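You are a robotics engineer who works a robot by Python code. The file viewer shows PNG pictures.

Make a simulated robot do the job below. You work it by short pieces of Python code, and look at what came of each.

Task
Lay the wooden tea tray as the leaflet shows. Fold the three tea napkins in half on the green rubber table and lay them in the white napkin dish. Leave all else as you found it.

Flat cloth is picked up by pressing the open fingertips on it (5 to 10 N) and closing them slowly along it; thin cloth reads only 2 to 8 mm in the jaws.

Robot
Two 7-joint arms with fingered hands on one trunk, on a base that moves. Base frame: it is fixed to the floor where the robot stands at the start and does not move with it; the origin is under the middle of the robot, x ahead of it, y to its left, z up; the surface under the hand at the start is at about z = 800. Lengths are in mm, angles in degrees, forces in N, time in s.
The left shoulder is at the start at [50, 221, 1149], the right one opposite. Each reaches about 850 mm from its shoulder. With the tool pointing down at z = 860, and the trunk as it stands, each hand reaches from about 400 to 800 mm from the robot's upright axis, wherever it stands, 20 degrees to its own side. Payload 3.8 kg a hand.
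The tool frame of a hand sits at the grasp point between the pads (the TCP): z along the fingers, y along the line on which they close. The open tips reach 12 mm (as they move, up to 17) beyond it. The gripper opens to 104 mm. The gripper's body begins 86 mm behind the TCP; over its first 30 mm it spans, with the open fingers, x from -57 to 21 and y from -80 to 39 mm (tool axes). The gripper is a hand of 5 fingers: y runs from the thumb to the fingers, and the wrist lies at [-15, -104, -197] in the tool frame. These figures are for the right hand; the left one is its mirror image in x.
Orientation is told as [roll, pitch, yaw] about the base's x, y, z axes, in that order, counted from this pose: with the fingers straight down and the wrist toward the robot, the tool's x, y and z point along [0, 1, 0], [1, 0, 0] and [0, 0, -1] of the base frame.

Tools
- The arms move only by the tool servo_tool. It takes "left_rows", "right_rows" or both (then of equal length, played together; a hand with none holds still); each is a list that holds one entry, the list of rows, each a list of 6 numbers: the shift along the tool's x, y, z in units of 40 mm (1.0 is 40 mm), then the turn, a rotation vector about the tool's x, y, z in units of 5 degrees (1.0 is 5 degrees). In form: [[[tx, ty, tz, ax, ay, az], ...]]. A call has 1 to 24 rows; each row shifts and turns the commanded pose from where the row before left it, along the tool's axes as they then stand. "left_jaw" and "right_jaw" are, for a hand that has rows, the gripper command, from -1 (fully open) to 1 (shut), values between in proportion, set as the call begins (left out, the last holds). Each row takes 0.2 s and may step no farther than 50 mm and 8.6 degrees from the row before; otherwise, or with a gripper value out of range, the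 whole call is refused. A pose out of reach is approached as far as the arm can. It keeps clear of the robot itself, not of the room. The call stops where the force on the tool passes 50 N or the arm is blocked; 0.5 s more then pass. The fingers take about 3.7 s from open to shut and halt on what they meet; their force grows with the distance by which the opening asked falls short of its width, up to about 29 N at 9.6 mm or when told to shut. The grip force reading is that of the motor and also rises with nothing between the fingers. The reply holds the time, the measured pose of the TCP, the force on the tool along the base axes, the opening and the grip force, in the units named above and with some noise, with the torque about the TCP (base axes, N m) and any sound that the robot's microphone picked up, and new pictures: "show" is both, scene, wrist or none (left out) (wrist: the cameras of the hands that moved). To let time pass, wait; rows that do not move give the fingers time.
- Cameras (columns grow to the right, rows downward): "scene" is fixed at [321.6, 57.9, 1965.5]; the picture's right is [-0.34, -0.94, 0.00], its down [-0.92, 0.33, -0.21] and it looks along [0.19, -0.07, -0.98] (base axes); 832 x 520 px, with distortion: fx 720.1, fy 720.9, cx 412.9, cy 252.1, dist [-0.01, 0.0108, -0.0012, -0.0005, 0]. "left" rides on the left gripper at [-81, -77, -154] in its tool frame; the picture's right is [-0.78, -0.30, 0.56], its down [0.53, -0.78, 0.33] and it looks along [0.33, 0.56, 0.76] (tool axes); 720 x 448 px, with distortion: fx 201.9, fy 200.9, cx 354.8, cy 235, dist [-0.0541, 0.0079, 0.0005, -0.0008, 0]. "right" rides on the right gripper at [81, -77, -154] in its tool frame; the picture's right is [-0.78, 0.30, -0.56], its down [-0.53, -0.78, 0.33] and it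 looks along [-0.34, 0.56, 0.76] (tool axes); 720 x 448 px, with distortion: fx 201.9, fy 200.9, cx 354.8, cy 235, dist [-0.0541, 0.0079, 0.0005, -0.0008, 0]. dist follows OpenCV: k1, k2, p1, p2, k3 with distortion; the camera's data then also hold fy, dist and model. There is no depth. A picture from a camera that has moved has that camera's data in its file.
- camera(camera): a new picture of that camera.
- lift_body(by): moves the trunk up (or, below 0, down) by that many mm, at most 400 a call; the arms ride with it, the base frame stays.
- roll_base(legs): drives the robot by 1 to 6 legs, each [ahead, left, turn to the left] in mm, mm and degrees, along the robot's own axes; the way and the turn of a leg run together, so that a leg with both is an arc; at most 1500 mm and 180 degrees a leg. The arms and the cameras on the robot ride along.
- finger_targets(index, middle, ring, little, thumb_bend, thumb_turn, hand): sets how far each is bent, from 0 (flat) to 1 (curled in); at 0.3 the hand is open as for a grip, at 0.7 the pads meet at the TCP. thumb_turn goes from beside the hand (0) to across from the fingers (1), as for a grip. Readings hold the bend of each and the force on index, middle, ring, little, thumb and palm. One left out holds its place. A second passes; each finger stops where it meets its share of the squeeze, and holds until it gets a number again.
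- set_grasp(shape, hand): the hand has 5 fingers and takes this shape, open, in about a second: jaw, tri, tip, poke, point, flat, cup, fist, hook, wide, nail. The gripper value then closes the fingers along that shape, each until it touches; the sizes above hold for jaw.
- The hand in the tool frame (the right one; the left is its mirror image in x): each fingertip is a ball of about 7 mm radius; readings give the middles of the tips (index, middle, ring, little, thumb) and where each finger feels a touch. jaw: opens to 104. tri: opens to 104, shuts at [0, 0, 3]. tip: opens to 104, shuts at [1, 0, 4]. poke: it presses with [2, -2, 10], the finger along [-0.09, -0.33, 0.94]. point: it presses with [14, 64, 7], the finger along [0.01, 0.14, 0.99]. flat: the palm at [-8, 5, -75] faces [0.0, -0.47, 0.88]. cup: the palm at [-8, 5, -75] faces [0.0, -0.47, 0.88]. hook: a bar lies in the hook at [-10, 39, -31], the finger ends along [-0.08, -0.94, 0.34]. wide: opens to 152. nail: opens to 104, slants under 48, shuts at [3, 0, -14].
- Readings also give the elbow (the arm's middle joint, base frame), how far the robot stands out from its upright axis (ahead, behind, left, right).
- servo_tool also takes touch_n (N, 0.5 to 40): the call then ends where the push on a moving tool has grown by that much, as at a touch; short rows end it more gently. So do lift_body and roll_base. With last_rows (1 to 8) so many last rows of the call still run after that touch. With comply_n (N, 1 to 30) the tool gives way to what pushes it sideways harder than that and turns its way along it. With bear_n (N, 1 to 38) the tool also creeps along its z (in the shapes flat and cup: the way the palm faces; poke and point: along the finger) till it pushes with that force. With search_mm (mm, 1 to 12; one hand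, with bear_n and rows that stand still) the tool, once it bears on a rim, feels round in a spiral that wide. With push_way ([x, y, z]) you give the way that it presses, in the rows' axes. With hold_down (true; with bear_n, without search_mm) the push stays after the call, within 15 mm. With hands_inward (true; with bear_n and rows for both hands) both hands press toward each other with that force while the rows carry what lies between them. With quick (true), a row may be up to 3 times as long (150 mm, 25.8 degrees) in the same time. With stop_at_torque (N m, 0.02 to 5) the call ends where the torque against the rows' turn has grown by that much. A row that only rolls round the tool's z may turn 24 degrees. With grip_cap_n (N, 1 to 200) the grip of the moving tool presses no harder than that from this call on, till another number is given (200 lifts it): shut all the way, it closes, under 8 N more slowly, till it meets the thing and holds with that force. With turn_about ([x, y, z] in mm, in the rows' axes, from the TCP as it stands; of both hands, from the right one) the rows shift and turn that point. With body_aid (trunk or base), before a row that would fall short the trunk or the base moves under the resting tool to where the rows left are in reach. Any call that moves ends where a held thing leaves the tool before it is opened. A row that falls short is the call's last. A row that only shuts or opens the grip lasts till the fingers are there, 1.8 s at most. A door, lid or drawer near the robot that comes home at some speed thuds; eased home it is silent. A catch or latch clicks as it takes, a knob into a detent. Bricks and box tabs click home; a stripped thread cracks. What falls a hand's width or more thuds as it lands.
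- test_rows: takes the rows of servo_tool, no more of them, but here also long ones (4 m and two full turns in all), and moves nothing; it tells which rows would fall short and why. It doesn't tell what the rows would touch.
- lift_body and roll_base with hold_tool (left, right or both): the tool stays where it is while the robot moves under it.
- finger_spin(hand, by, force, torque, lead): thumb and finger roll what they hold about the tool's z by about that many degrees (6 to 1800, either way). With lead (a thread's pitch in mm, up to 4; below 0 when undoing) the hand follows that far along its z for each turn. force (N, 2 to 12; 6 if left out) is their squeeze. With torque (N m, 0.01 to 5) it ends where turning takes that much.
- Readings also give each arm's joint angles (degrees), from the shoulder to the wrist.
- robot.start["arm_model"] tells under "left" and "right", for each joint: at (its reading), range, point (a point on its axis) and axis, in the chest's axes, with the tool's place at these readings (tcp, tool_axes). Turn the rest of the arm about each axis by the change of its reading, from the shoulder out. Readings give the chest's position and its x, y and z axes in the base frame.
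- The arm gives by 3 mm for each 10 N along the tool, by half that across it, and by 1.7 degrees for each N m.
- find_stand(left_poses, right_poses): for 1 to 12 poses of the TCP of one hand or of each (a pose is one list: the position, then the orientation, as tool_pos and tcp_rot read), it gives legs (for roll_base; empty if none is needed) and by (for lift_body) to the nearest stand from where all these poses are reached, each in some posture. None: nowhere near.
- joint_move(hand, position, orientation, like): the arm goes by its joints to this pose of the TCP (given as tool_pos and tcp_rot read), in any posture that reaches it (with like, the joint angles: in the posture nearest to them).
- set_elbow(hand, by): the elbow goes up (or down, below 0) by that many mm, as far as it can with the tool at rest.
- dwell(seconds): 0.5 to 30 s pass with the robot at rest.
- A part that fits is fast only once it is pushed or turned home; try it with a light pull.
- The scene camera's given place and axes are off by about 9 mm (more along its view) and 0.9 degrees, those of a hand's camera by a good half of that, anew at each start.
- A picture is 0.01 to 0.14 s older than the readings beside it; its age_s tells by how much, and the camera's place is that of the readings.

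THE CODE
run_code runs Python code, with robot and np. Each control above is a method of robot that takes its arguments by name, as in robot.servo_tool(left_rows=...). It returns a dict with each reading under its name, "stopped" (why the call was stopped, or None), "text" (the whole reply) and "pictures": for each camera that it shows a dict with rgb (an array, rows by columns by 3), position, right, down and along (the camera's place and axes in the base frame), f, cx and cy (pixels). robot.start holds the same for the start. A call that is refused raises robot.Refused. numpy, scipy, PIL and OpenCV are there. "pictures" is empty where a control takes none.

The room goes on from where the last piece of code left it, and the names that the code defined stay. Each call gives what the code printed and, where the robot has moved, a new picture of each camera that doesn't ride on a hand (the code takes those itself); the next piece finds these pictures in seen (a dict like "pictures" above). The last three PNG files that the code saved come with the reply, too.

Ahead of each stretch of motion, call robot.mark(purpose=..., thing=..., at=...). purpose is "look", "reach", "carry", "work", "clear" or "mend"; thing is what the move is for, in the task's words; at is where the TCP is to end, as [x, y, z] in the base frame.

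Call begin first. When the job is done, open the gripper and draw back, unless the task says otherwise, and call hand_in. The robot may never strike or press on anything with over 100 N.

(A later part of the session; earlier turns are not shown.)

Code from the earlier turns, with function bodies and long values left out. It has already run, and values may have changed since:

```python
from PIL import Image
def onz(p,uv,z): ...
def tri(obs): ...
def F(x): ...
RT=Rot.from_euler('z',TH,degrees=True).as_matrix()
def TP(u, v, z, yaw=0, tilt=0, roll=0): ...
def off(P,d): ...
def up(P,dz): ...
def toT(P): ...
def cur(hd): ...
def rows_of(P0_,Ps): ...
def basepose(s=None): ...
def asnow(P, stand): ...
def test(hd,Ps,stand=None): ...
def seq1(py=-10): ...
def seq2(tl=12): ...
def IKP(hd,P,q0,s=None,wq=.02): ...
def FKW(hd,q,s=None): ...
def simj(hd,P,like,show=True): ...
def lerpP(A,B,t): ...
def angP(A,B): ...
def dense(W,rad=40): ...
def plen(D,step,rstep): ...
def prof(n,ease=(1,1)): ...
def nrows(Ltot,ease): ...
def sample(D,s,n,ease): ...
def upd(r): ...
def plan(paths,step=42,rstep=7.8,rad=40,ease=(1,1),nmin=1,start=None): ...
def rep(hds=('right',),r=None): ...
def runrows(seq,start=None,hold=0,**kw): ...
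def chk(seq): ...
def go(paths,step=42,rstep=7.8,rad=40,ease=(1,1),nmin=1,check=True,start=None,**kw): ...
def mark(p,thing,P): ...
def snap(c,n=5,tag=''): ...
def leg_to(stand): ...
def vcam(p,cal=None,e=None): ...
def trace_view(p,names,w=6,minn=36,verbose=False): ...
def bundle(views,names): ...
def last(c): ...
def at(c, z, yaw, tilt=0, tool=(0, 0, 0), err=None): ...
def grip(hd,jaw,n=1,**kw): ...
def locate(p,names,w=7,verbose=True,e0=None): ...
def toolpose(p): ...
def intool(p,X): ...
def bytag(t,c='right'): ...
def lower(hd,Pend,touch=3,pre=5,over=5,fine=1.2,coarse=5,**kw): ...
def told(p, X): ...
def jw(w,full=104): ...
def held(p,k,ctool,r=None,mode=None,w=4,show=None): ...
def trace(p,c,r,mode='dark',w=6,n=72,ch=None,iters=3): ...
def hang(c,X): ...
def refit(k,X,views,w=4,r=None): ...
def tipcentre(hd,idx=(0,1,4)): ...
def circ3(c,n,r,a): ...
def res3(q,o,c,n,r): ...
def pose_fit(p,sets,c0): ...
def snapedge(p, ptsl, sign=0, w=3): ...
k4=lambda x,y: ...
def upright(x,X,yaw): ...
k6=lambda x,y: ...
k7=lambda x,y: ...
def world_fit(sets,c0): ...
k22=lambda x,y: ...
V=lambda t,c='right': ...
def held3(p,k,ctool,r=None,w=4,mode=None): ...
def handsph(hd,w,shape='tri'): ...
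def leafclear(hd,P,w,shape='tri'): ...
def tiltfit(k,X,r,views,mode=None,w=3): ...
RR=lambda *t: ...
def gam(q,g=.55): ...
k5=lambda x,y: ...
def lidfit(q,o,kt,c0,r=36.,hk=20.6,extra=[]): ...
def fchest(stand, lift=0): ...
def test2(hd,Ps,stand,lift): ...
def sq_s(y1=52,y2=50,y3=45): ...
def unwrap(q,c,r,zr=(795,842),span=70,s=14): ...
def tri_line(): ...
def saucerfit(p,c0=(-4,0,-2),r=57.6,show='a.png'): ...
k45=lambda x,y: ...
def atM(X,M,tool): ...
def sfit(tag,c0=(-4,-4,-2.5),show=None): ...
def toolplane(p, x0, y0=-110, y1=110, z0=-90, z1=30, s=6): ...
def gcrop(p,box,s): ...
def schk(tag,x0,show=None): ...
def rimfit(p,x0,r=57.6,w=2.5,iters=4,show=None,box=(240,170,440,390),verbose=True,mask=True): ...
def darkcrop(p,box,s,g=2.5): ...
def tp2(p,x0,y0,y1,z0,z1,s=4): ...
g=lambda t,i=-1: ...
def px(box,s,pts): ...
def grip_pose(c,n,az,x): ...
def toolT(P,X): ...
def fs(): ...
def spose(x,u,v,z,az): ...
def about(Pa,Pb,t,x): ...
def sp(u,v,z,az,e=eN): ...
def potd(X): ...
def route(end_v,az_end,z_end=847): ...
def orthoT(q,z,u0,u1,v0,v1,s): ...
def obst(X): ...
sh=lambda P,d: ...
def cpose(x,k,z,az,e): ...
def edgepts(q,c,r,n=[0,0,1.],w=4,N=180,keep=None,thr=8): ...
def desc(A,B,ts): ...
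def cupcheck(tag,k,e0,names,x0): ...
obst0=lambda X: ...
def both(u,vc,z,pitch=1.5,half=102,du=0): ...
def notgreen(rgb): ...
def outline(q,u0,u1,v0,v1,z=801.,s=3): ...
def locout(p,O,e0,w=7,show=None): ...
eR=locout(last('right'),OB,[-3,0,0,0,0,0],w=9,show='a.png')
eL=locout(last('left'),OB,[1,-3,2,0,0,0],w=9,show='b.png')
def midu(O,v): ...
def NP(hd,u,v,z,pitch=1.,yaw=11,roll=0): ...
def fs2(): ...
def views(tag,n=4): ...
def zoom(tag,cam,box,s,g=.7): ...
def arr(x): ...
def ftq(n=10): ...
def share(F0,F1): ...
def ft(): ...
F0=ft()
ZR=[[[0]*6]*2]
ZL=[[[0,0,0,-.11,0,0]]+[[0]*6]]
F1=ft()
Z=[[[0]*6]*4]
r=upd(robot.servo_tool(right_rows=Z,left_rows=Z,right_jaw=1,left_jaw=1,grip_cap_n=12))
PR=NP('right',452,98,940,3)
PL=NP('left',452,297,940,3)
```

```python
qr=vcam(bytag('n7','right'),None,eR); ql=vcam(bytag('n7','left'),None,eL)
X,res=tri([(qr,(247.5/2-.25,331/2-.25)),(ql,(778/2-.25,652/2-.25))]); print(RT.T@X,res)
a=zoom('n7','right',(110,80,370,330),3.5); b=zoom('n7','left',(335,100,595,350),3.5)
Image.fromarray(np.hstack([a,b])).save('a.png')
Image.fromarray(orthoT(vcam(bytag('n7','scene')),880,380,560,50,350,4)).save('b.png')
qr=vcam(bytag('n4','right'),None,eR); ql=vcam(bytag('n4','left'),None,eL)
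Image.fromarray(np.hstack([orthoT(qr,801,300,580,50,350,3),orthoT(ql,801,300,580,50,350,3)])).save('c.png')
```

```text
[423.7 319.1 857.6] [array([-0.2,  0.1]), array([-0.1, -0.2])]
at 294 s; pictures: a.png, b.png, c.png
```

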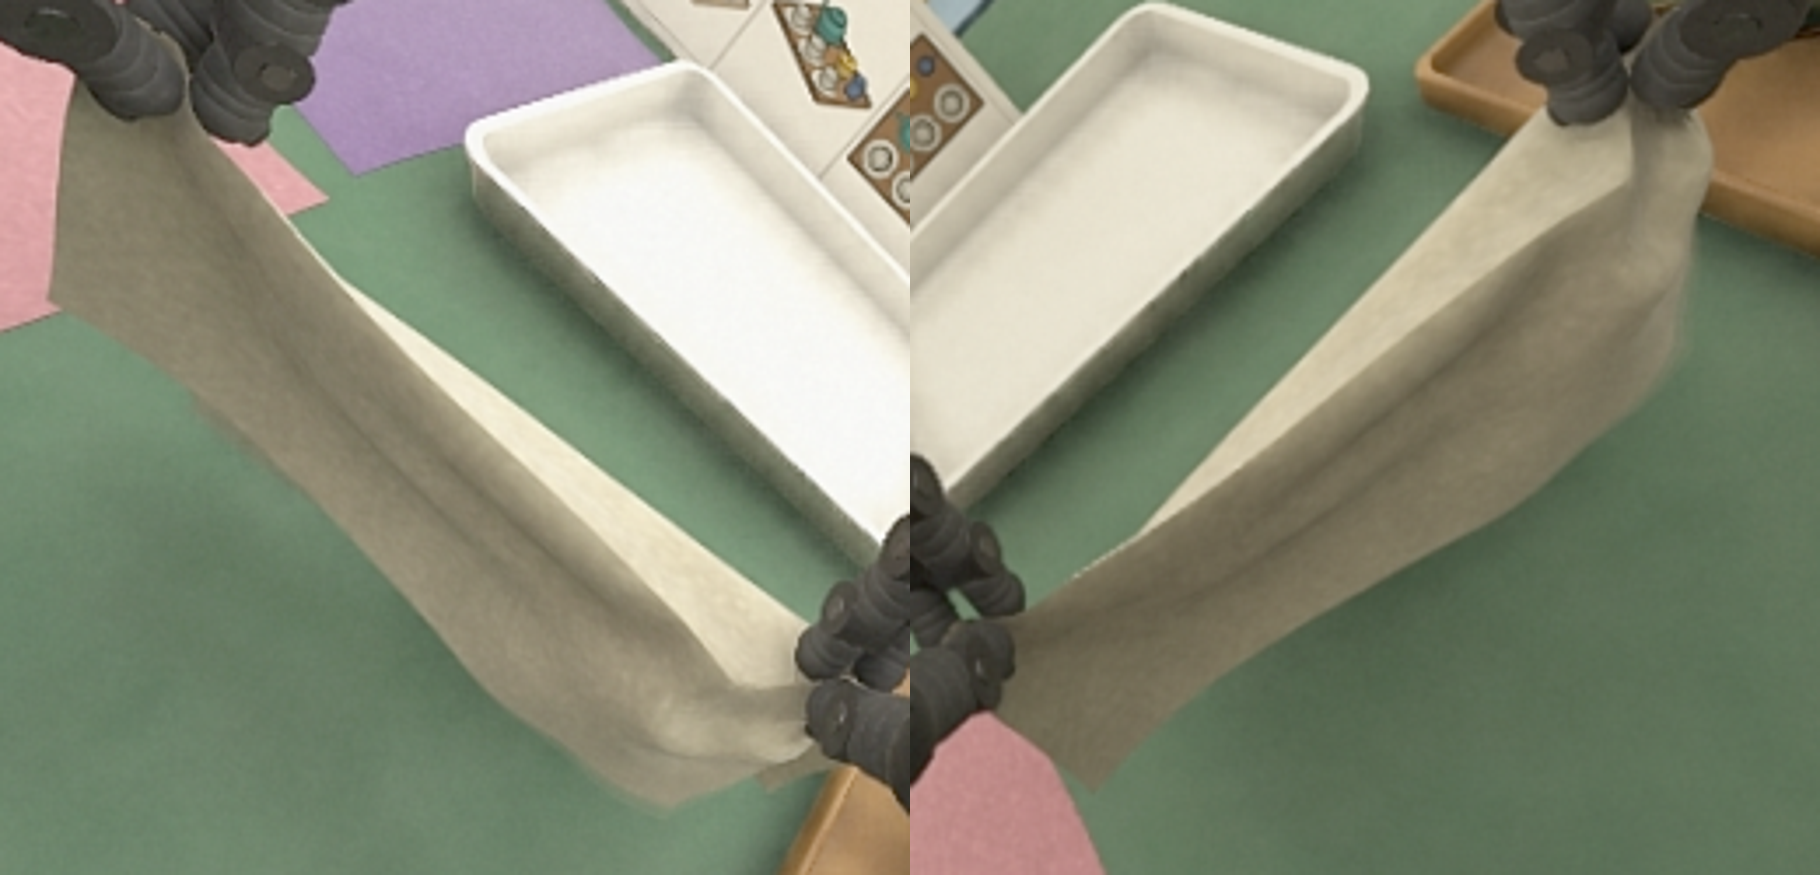

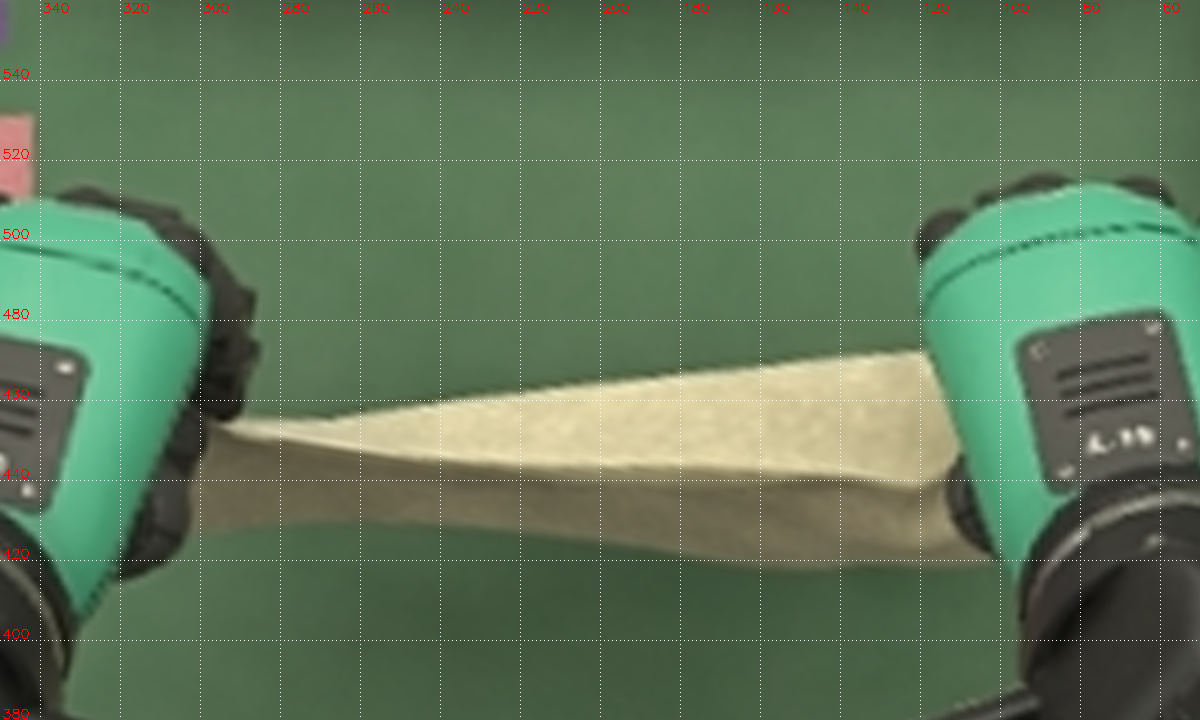

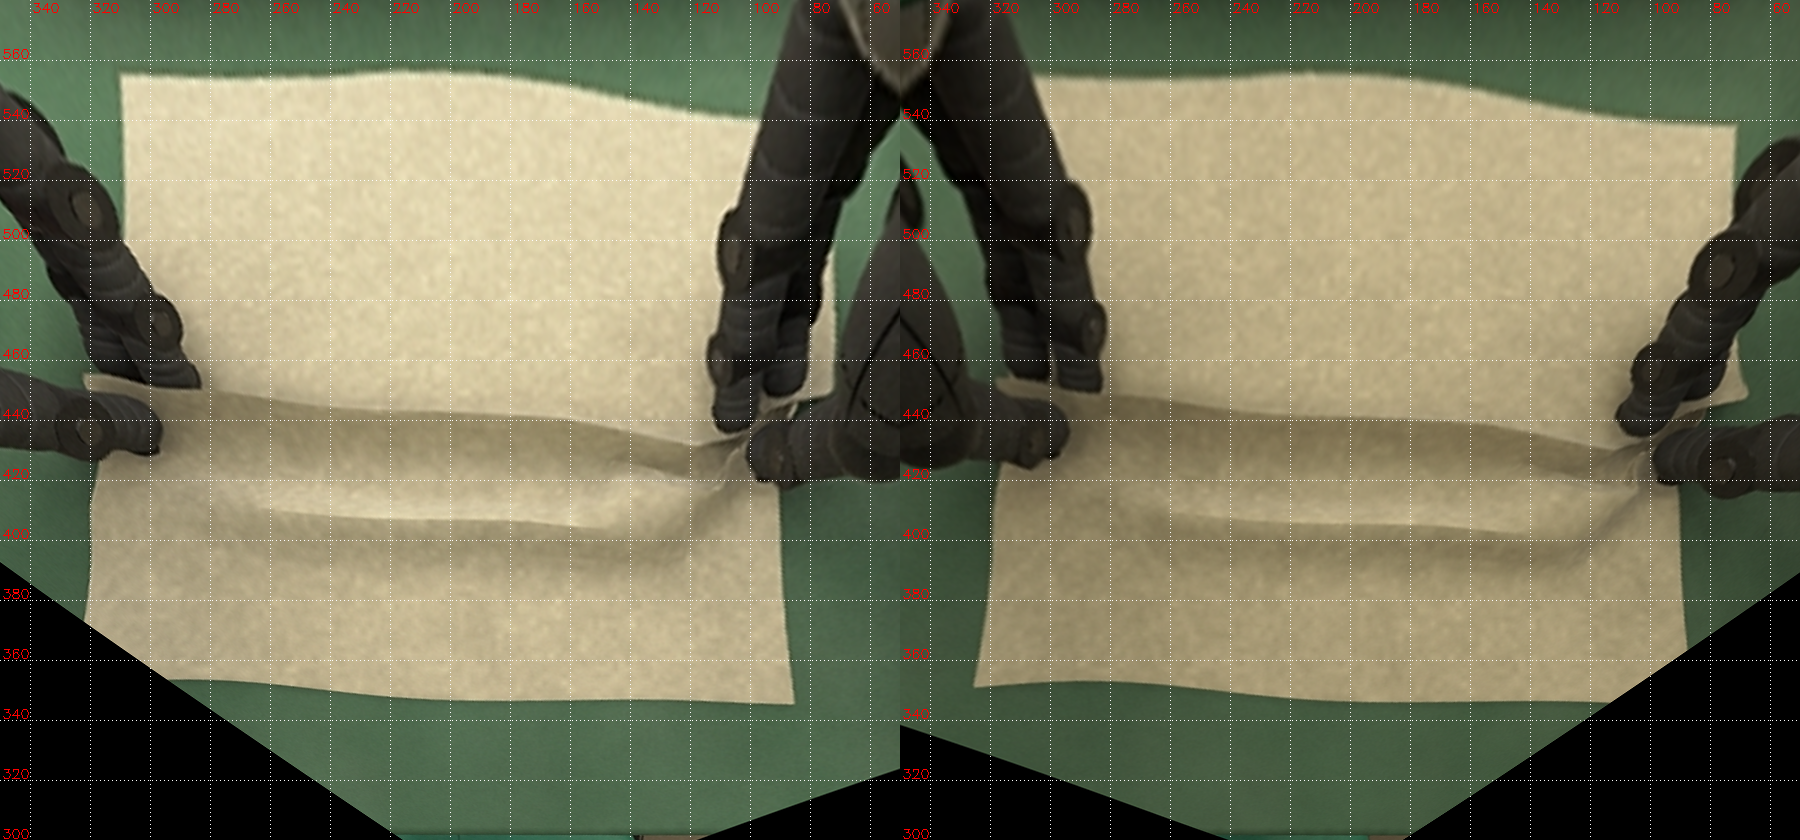

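```python
def two(pts,vR,vL,du=0): # pts: (u,z,pitch)
    return {'right':[NP('right',u-du,vR,z,p) for u,z,p in pts],'left':[NP('left',u+du,vL,z,p) for u,z,p in pts]}
W=two([(455,916,2),(482,897,1),(500,873,0)],98,297)
mark('work','beige tea napkin',NP('right',540,98,818,0))
go(W,step=12,rad=15)
views('n8'); fs2()
```

```text
right T [502.8  96.3 875.   11.2   0.2   0.1] F [0.3 0.5 0.1] w 0.3 gf 12.3 ff [0.0, 0.0, 0.1, 0.1, 0.0, 0.0] q [42, 67, -42, 122, 49, -64, 38]
left T [497.9 297.6 874.2 -11.1   0.1   0.3] F [ 0.1 -0.2 -0.1] w 3.5 gf 12.0 ff [0.0, 0.1, 0.0, 0.0, 0.0, 0.0] q [51, 16, -57, 109, 18, -93, 51]
t 296.4 stopped: None {"left joints allow a turn about the tool's z of": [210.0, -40.0], "right joints allow a turn about the tool's z of": [130.0, -200.0]}
  right true [500.   98.5 872.5] F [0.3, 0.5, 0.1] w 0.3 ff [0.0, 0.0, 0.1, 0.1, 0.0, 0.0] tips [[9.6, 4.2, 4.5], [-8.2, 7.4, 2.6], [0.6, -8.7, 2.6]]
  left true [500.5 297.3 873.1] F [0.1, -0.2, -0.1] w 3.5 ff [0.0, 0.1, 0.0, 0.0, 0.0, 0.0] tips [[-8.7, 7.3, 3.5], [9.4, 5.1, 2.2], [-0.7, -4.8, 1.3]]
at 297 s; pictures: scene, a.png, b.png
```

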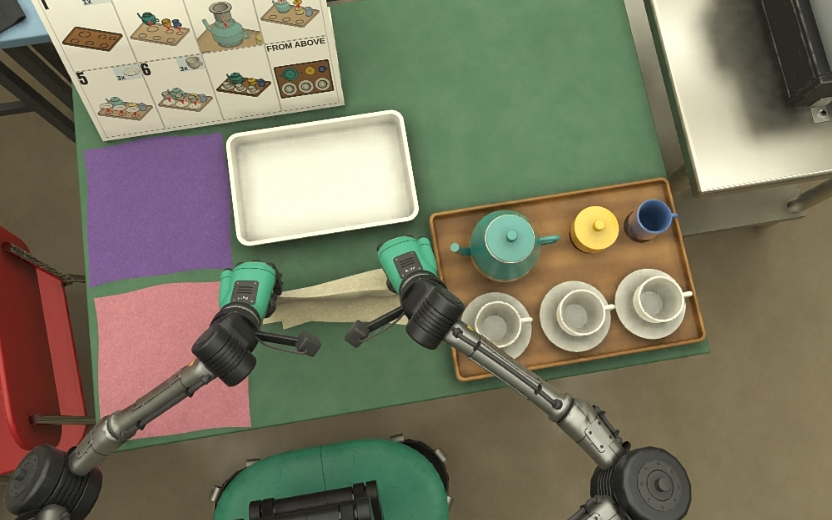

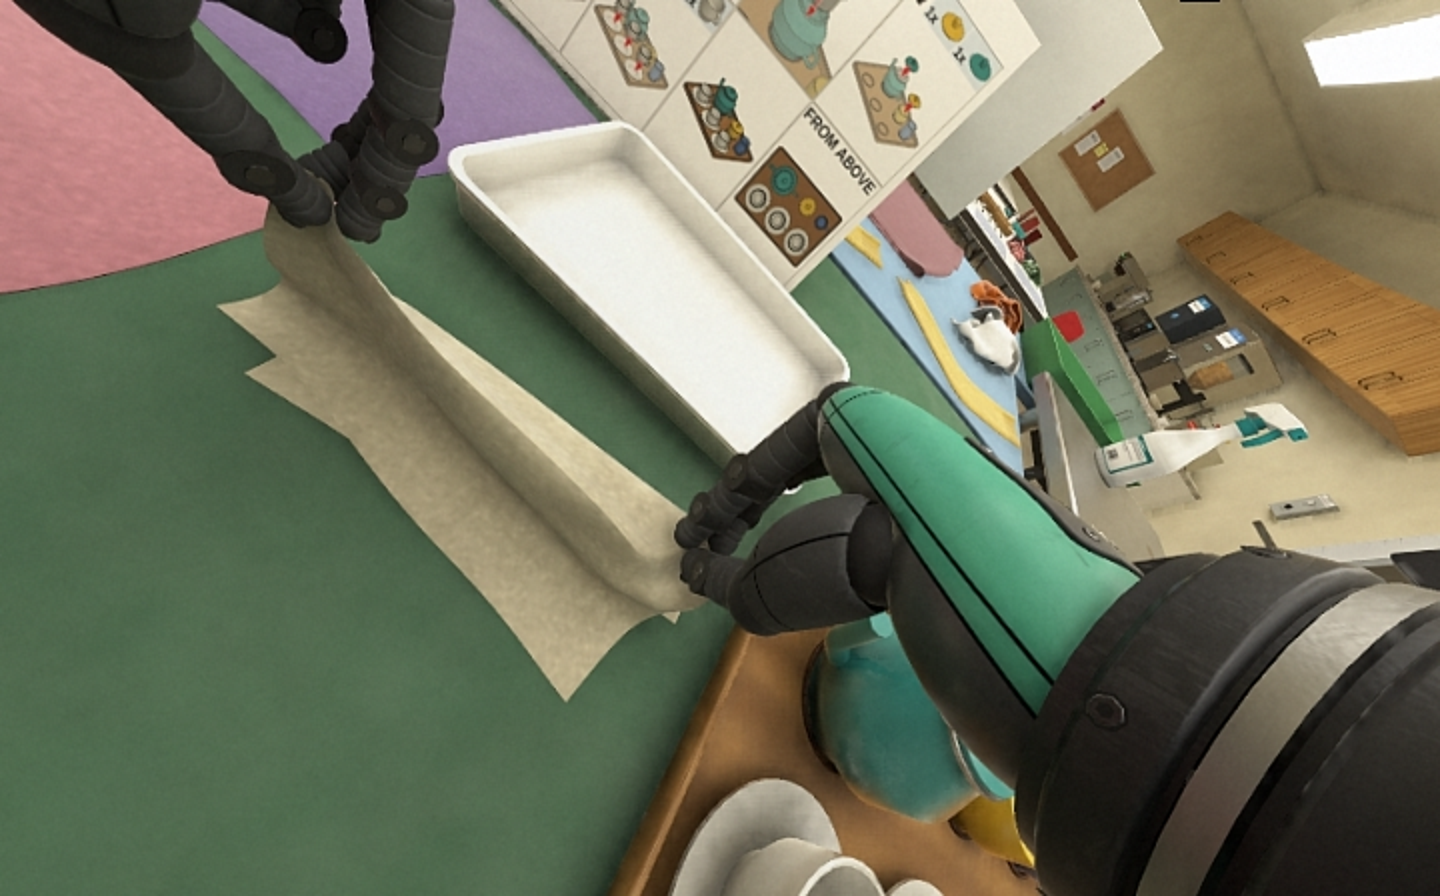

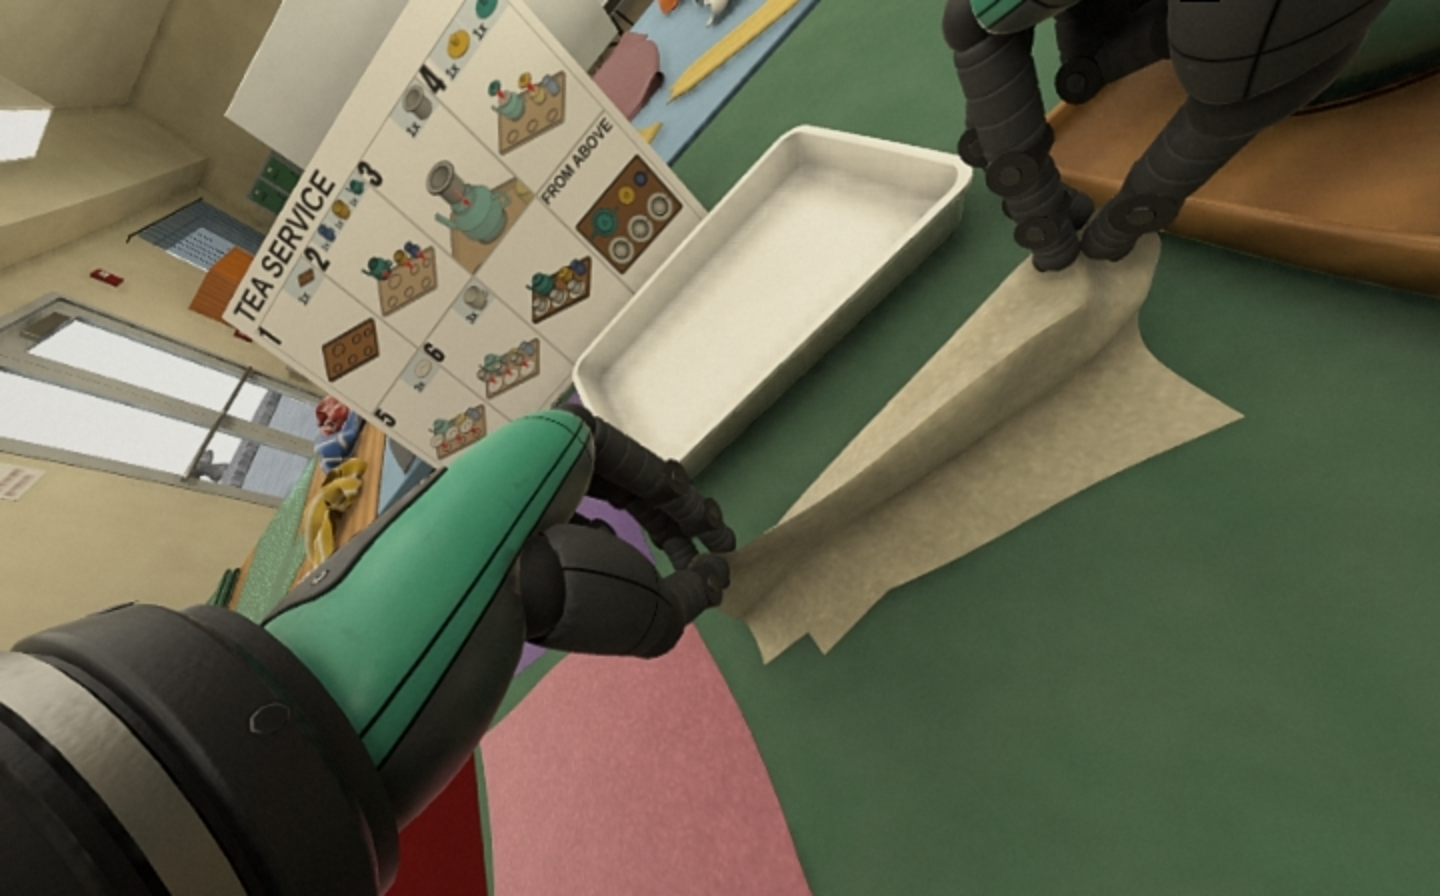

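```python
def two_ortho(tag,u0,u1,v0,v1,s=3,z=802,f='a.png',scene=False):
    qs_=[vcam(bytag(tag,'right'),None,eR),vcam(bytag(tag,'left'),None,eL)]+([vcam(bytag(tag,'scene'))] if scene else [])
    Image.fromarray(np.hstack([orthoT(q,z,u0,u1,v0,v1,s) for q in qs_])).save(f)
two_ortho('n8',380,580,50,350)
qr=vcam(bytag('n8','right'),None,eR); ql=vcam(bytag('n8','left'),None,eL)
for a,b in [((216,305),(765,664)),((245,373),(825,654)),((567,702),(1245,415))]:
    X,res=tri([(qr,np.array(a)/2-.25),(ql,np.array(b)/2-.25)]); print(RT.T@X,res)
print(RT.T@onz(qr,np.array((676,624))/2-.25,801))
```

```text
[465.1 326.  803. ] [array([ 0.1, -0.1]), array([0.1, 0.1])]
[451.4 294.  802.4] [array([ 0., -0.]), array([0., 0.])]
[426.2  90.5 798.3] [array([ 0.3, -0.4]), array([0.6, 0.3])]
[489.1  61.8 801. ]
at 297 s; pictures: a.png
```

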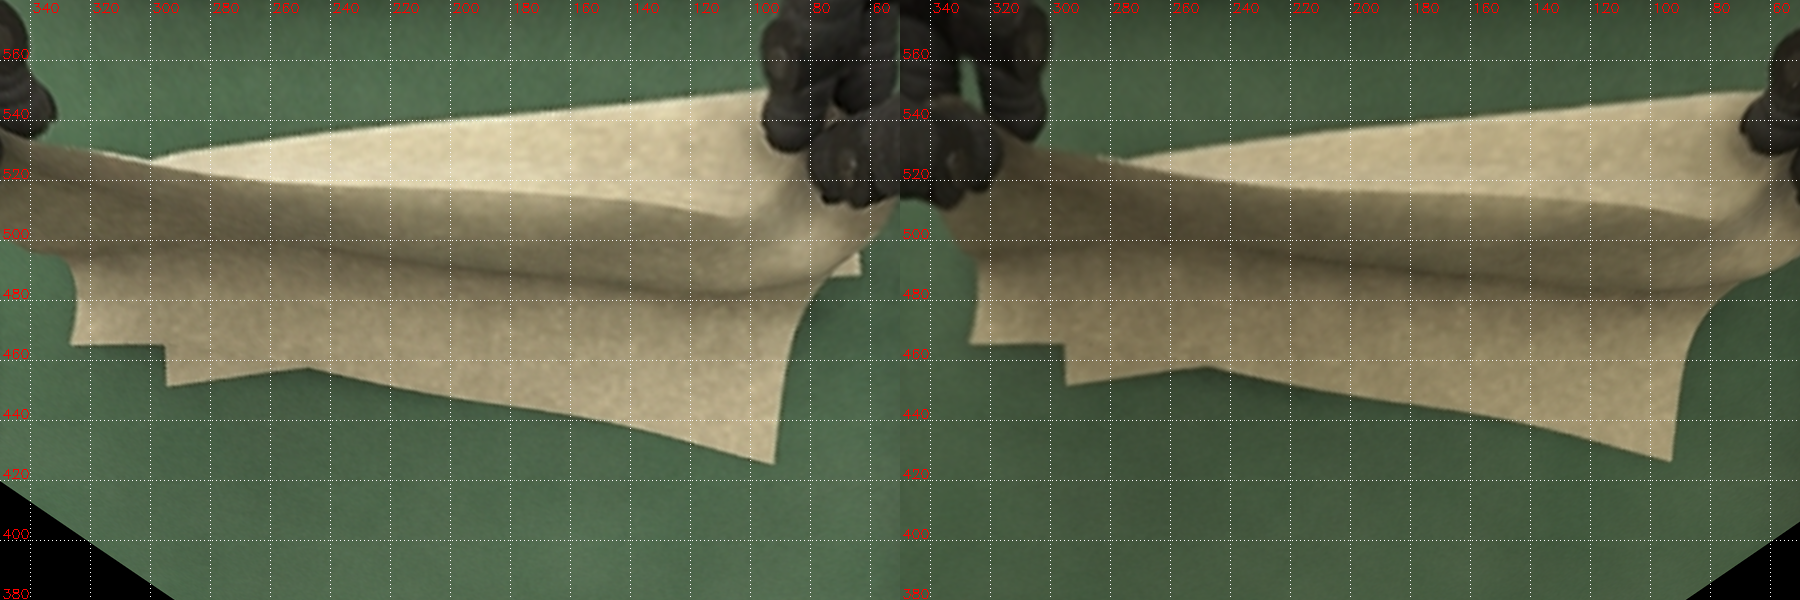

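```python
W=two([(478,925,2),(430,950,3),(402,945,3),(405,922,2),(440,893,1),(485,855,0),(520,826,0),(533,817,0)],98,297)
mark('mend','beige tea napkin',W['right'][-1])
seq=plan(W,step=18,rad=20); print(len(seq['right']),chk(seq))
go(W,step=18,rad=20)
views('n9'); fs2(); two_ortho('n9',340,580,50,350,f='c.png')
```

```text
20 right hand would fall short: row 9 (row 9: joint 4 at its end (1 is at the shoulder); short by 9.0 mm and 0.0 degrees; another posture of the arm reaches the last pose; with body_aid the robot looks for a place from which the rows are in reach)
NOT MOVED: right hand would fall short: row 9 (row 9: joint 4 at its end (1 is at the shoulder); short by 9.0 mm and 0.0 degrees; another posture of the arm reaches the last pose; with body_aid the robot looks for a place from which the rows are in reach)
Traceback (most recent call last):
  File "code158", line 4, in <module>
    go(W,step=18,rad=20)
    ~~^^^^^^^^^^^^^^^^^^
  File "code18", line 63, in go
    if 'short' in t and 'would fall short' in t: print('NOT MOVED:',t); raise RuntimeError('short')
                                                                        ^^^^^^^^^^^^^^^^^^^^^^^^^^^
RuntimeError: short
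at 297 s; pictures: scene
```

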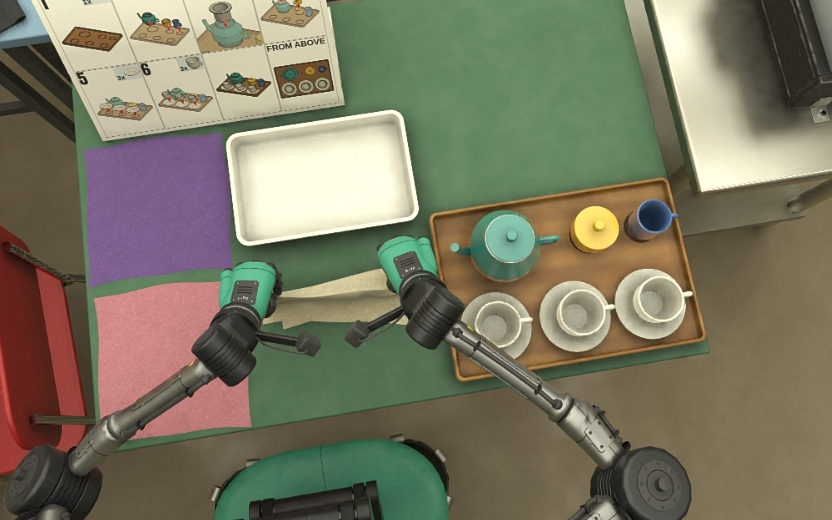

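```python
W=two([(480,925,0),(440,948,-1),(414,942,-2),(417,920,-2),(450,892,-1),(492,855,0),(526,826,0),(539,817,0)],98,297)
mark('mend','beige tea napkin',W['right'][-1])
seq=plan(W,step=18,rad=20); print(len(seq['right']),chk(seq))
go(W,step=18,rad=20)
views('n9'); fs2(); two_ortho('n9',340,580,50,350,f='c.png')
```

```text
19 every row is in reach
right T [542.3  96.4 821.2  11.1  -0.1   0.3] F [1.5 1.4 2.7] w 0.3 gf 12.3 ff [0.1, 0.1, 0.0, 0.0, 0.1, 0.0] q [43, 59, -47, 110, 45, -59, 34]
left T [536.4 297.  817.6 -11.   -0.2  -0.2] F [ 0.4 -0.4  0.8] w 3.5 gf 11.7 ff [0.0, 0.0, 0.1, 0.0, 0.0, 0.0] q [50, 15, -59, 97, 17, -81, 49]
t 300.8 stopped: None {"left joints allow a turn about the tool's z of": [130.0, -70.0], "right joints allow a turn about the tool's z of": [80.0, -180.0]}
  right true [539.5  98.6 818.7] F [1.5, 1.4, 2.7] w 0.3 ff [0.1, 0.1, 0.0, 0.0, 0.1, 0.0] tips [[9.6, 4.2, 4.5], [-8.2, 7.4, 2.6], [0.6, -8.7, 2.6]]
  left true [539.  296.7 816.5] F [0.4, -0.4, 0.8] w 3.5 ff [0.0, 0.0, 0.1, 0.0, 0.0, 0.0] tips [[-8.7, 7.3, 3.5], [9.4, 5.1, 2.2], [-0.7, -4.8, 1.3]]
at 301 s; pictures: scene, a.png, b.png, c.png
```

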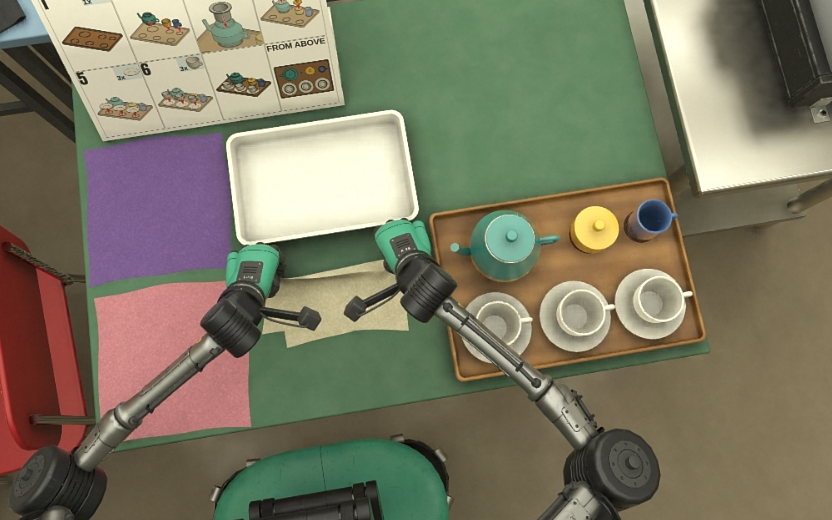

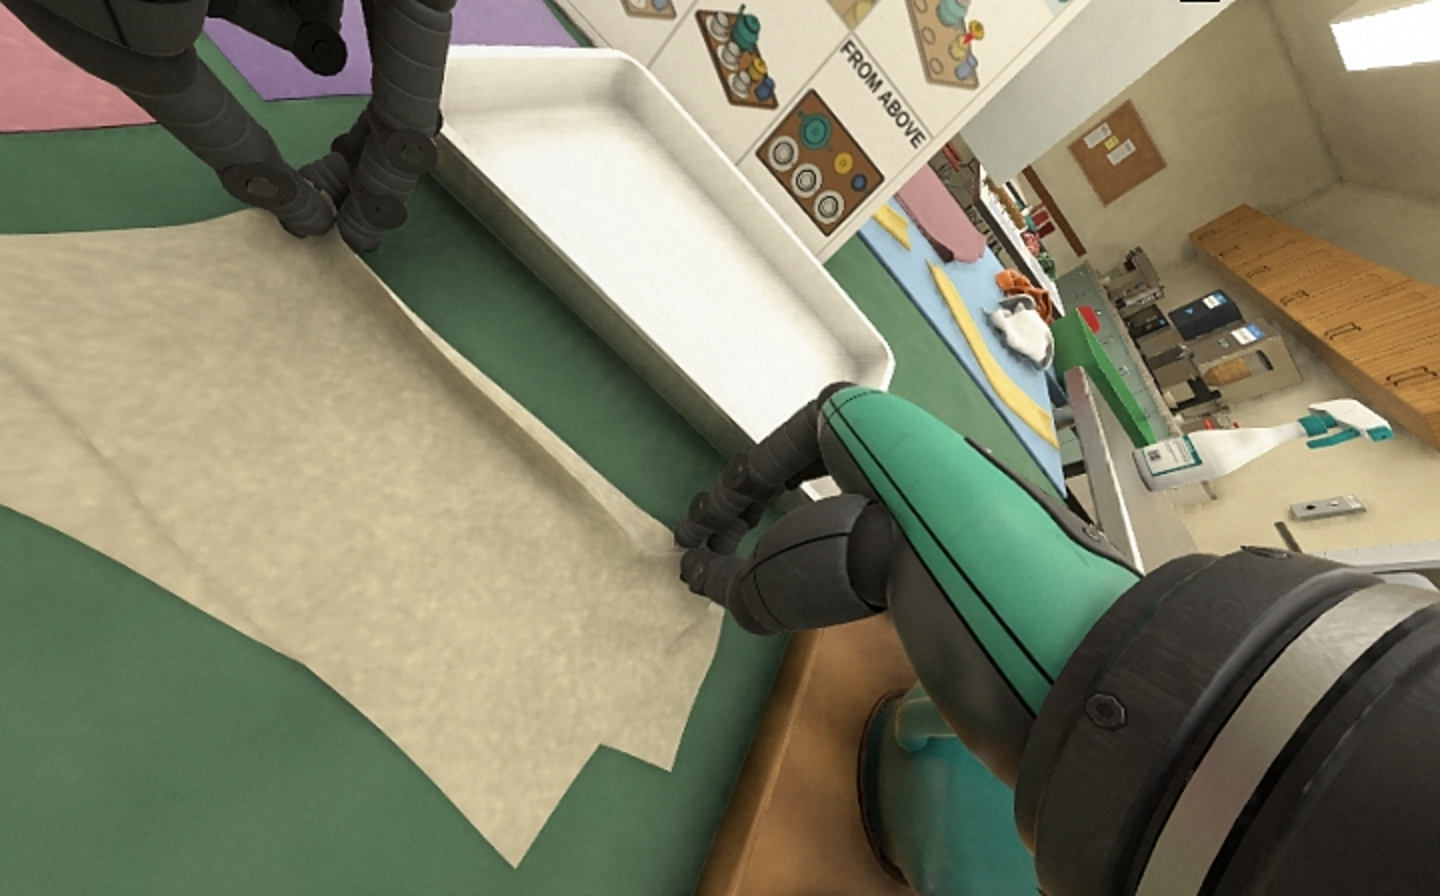

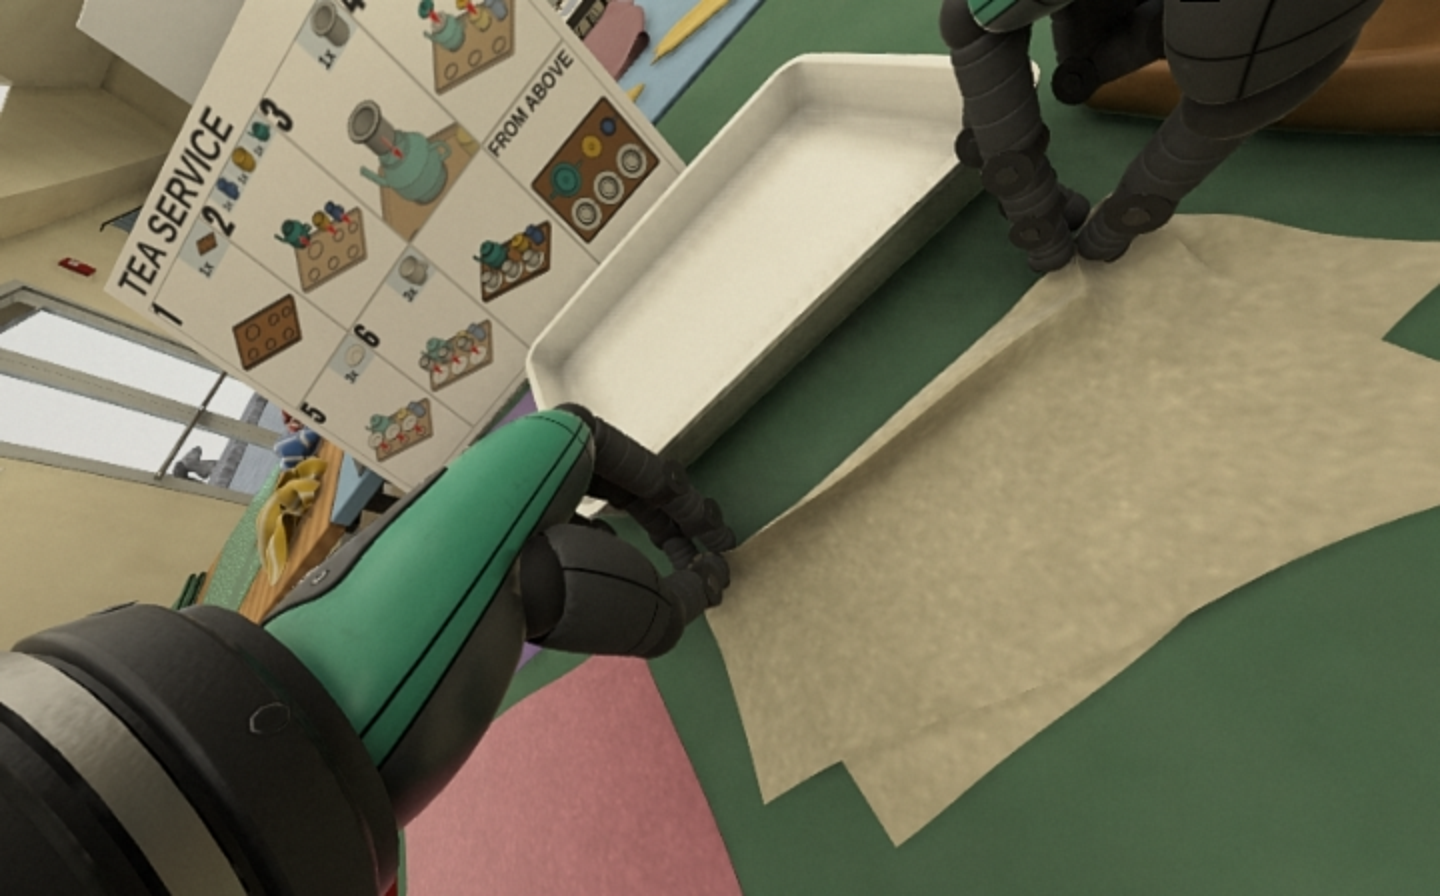

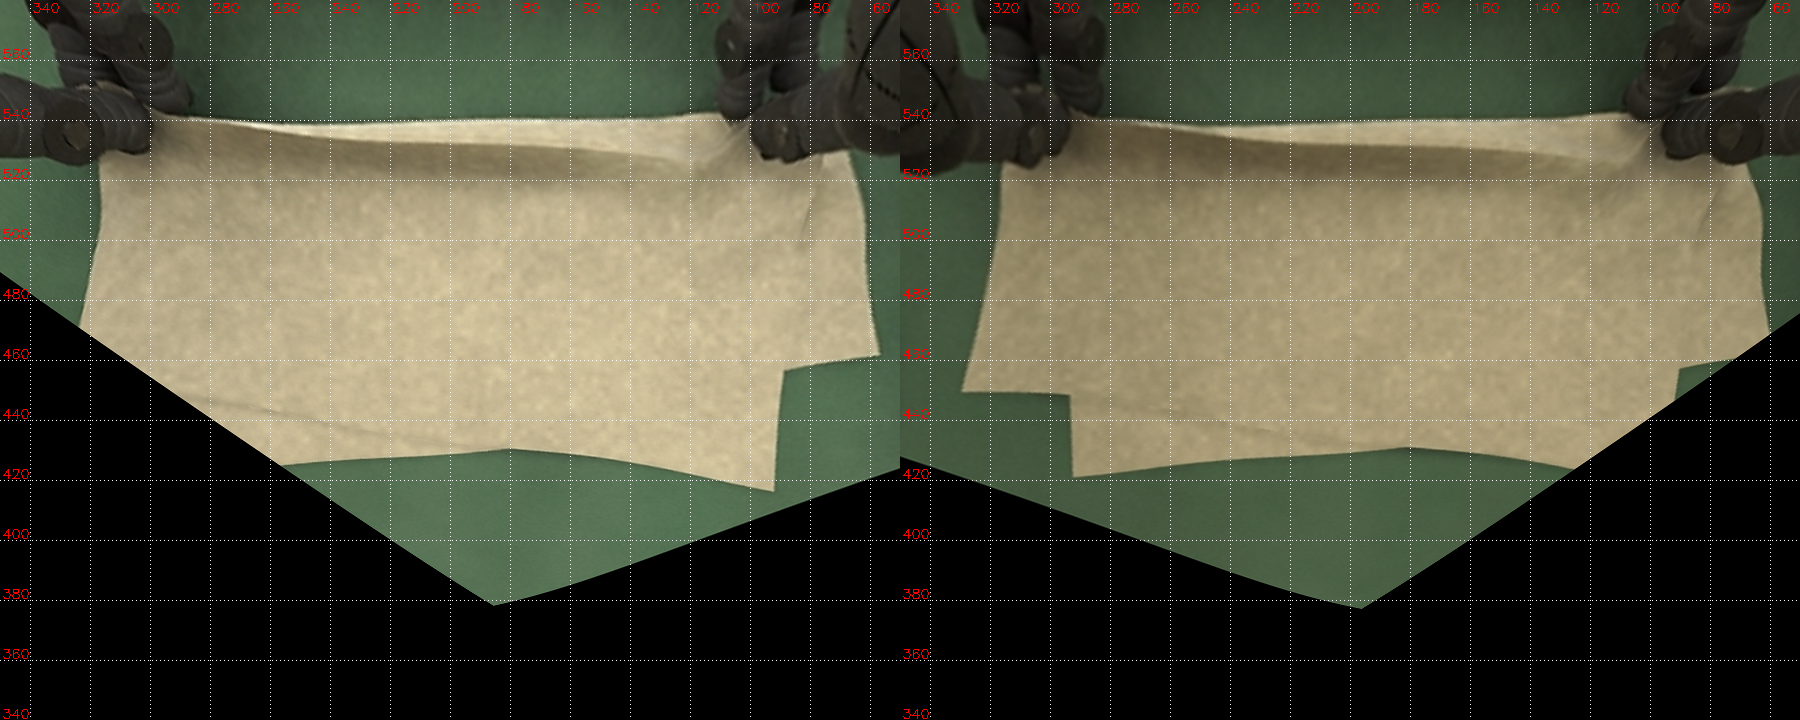

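```python
A=cur('right')
P1=NP('right',538,99,822,0); P2=NP('right',535,102,830,0); P3=NP('right',527,106,830,0)
mark('mend','beige tea napkin',P3)
seq={'right':[lerpP(A,P1,.3),lerpP(A,P1,.5),lerpP(A,P1,.7),P1,lerpP(P1,P2,.5),P2,lerpP(P2,P3,.6),P3]}
print(chk(seq))
runrows(seq,right_jaw=jw(36))
views('n10'); fs2(); two_ortho('n10',380,600,40,340,f='c.png')
```

```text
every row is in reach
right T [528.8 103.1 831.   11.   -0.3  -0.2] F [0.3 0.5 0.2] w 35.4 gf 0.2 ff [0.0, 0.0, 0.0, 0.0, 0.0, 0.0] q [43, 60, -46, 114, 44, -62, 36]
t 302.7 stopped: None {"right joints allow a turn about the tool's z of": [140.0, -190.0]}
  right true [526.  105.3 828.5] F [0.3, 0.5, 0.2] w 35.4 ff [0.0, 0.0, 0.0, 0.0, 0.0, 0.0] tips [[8.3, 25.3, 5.5], [-8.9, 24.9, 4.4], [0.3, -25.8, 3.4]]
  left true [538.7 296.4 816.4] F [0.2, -0.1, 0.7] w 3.5 ff [0.0, 0.0, 0.0, 0.0, 0.0, 0.1] tips [[-9.9, 5.6, 4.0], [9.4, 5.1, 2.2], [-0.7, -4.8, 1.3]]
at 303 s; pictures: scene, a.png, b.png, c.png
```

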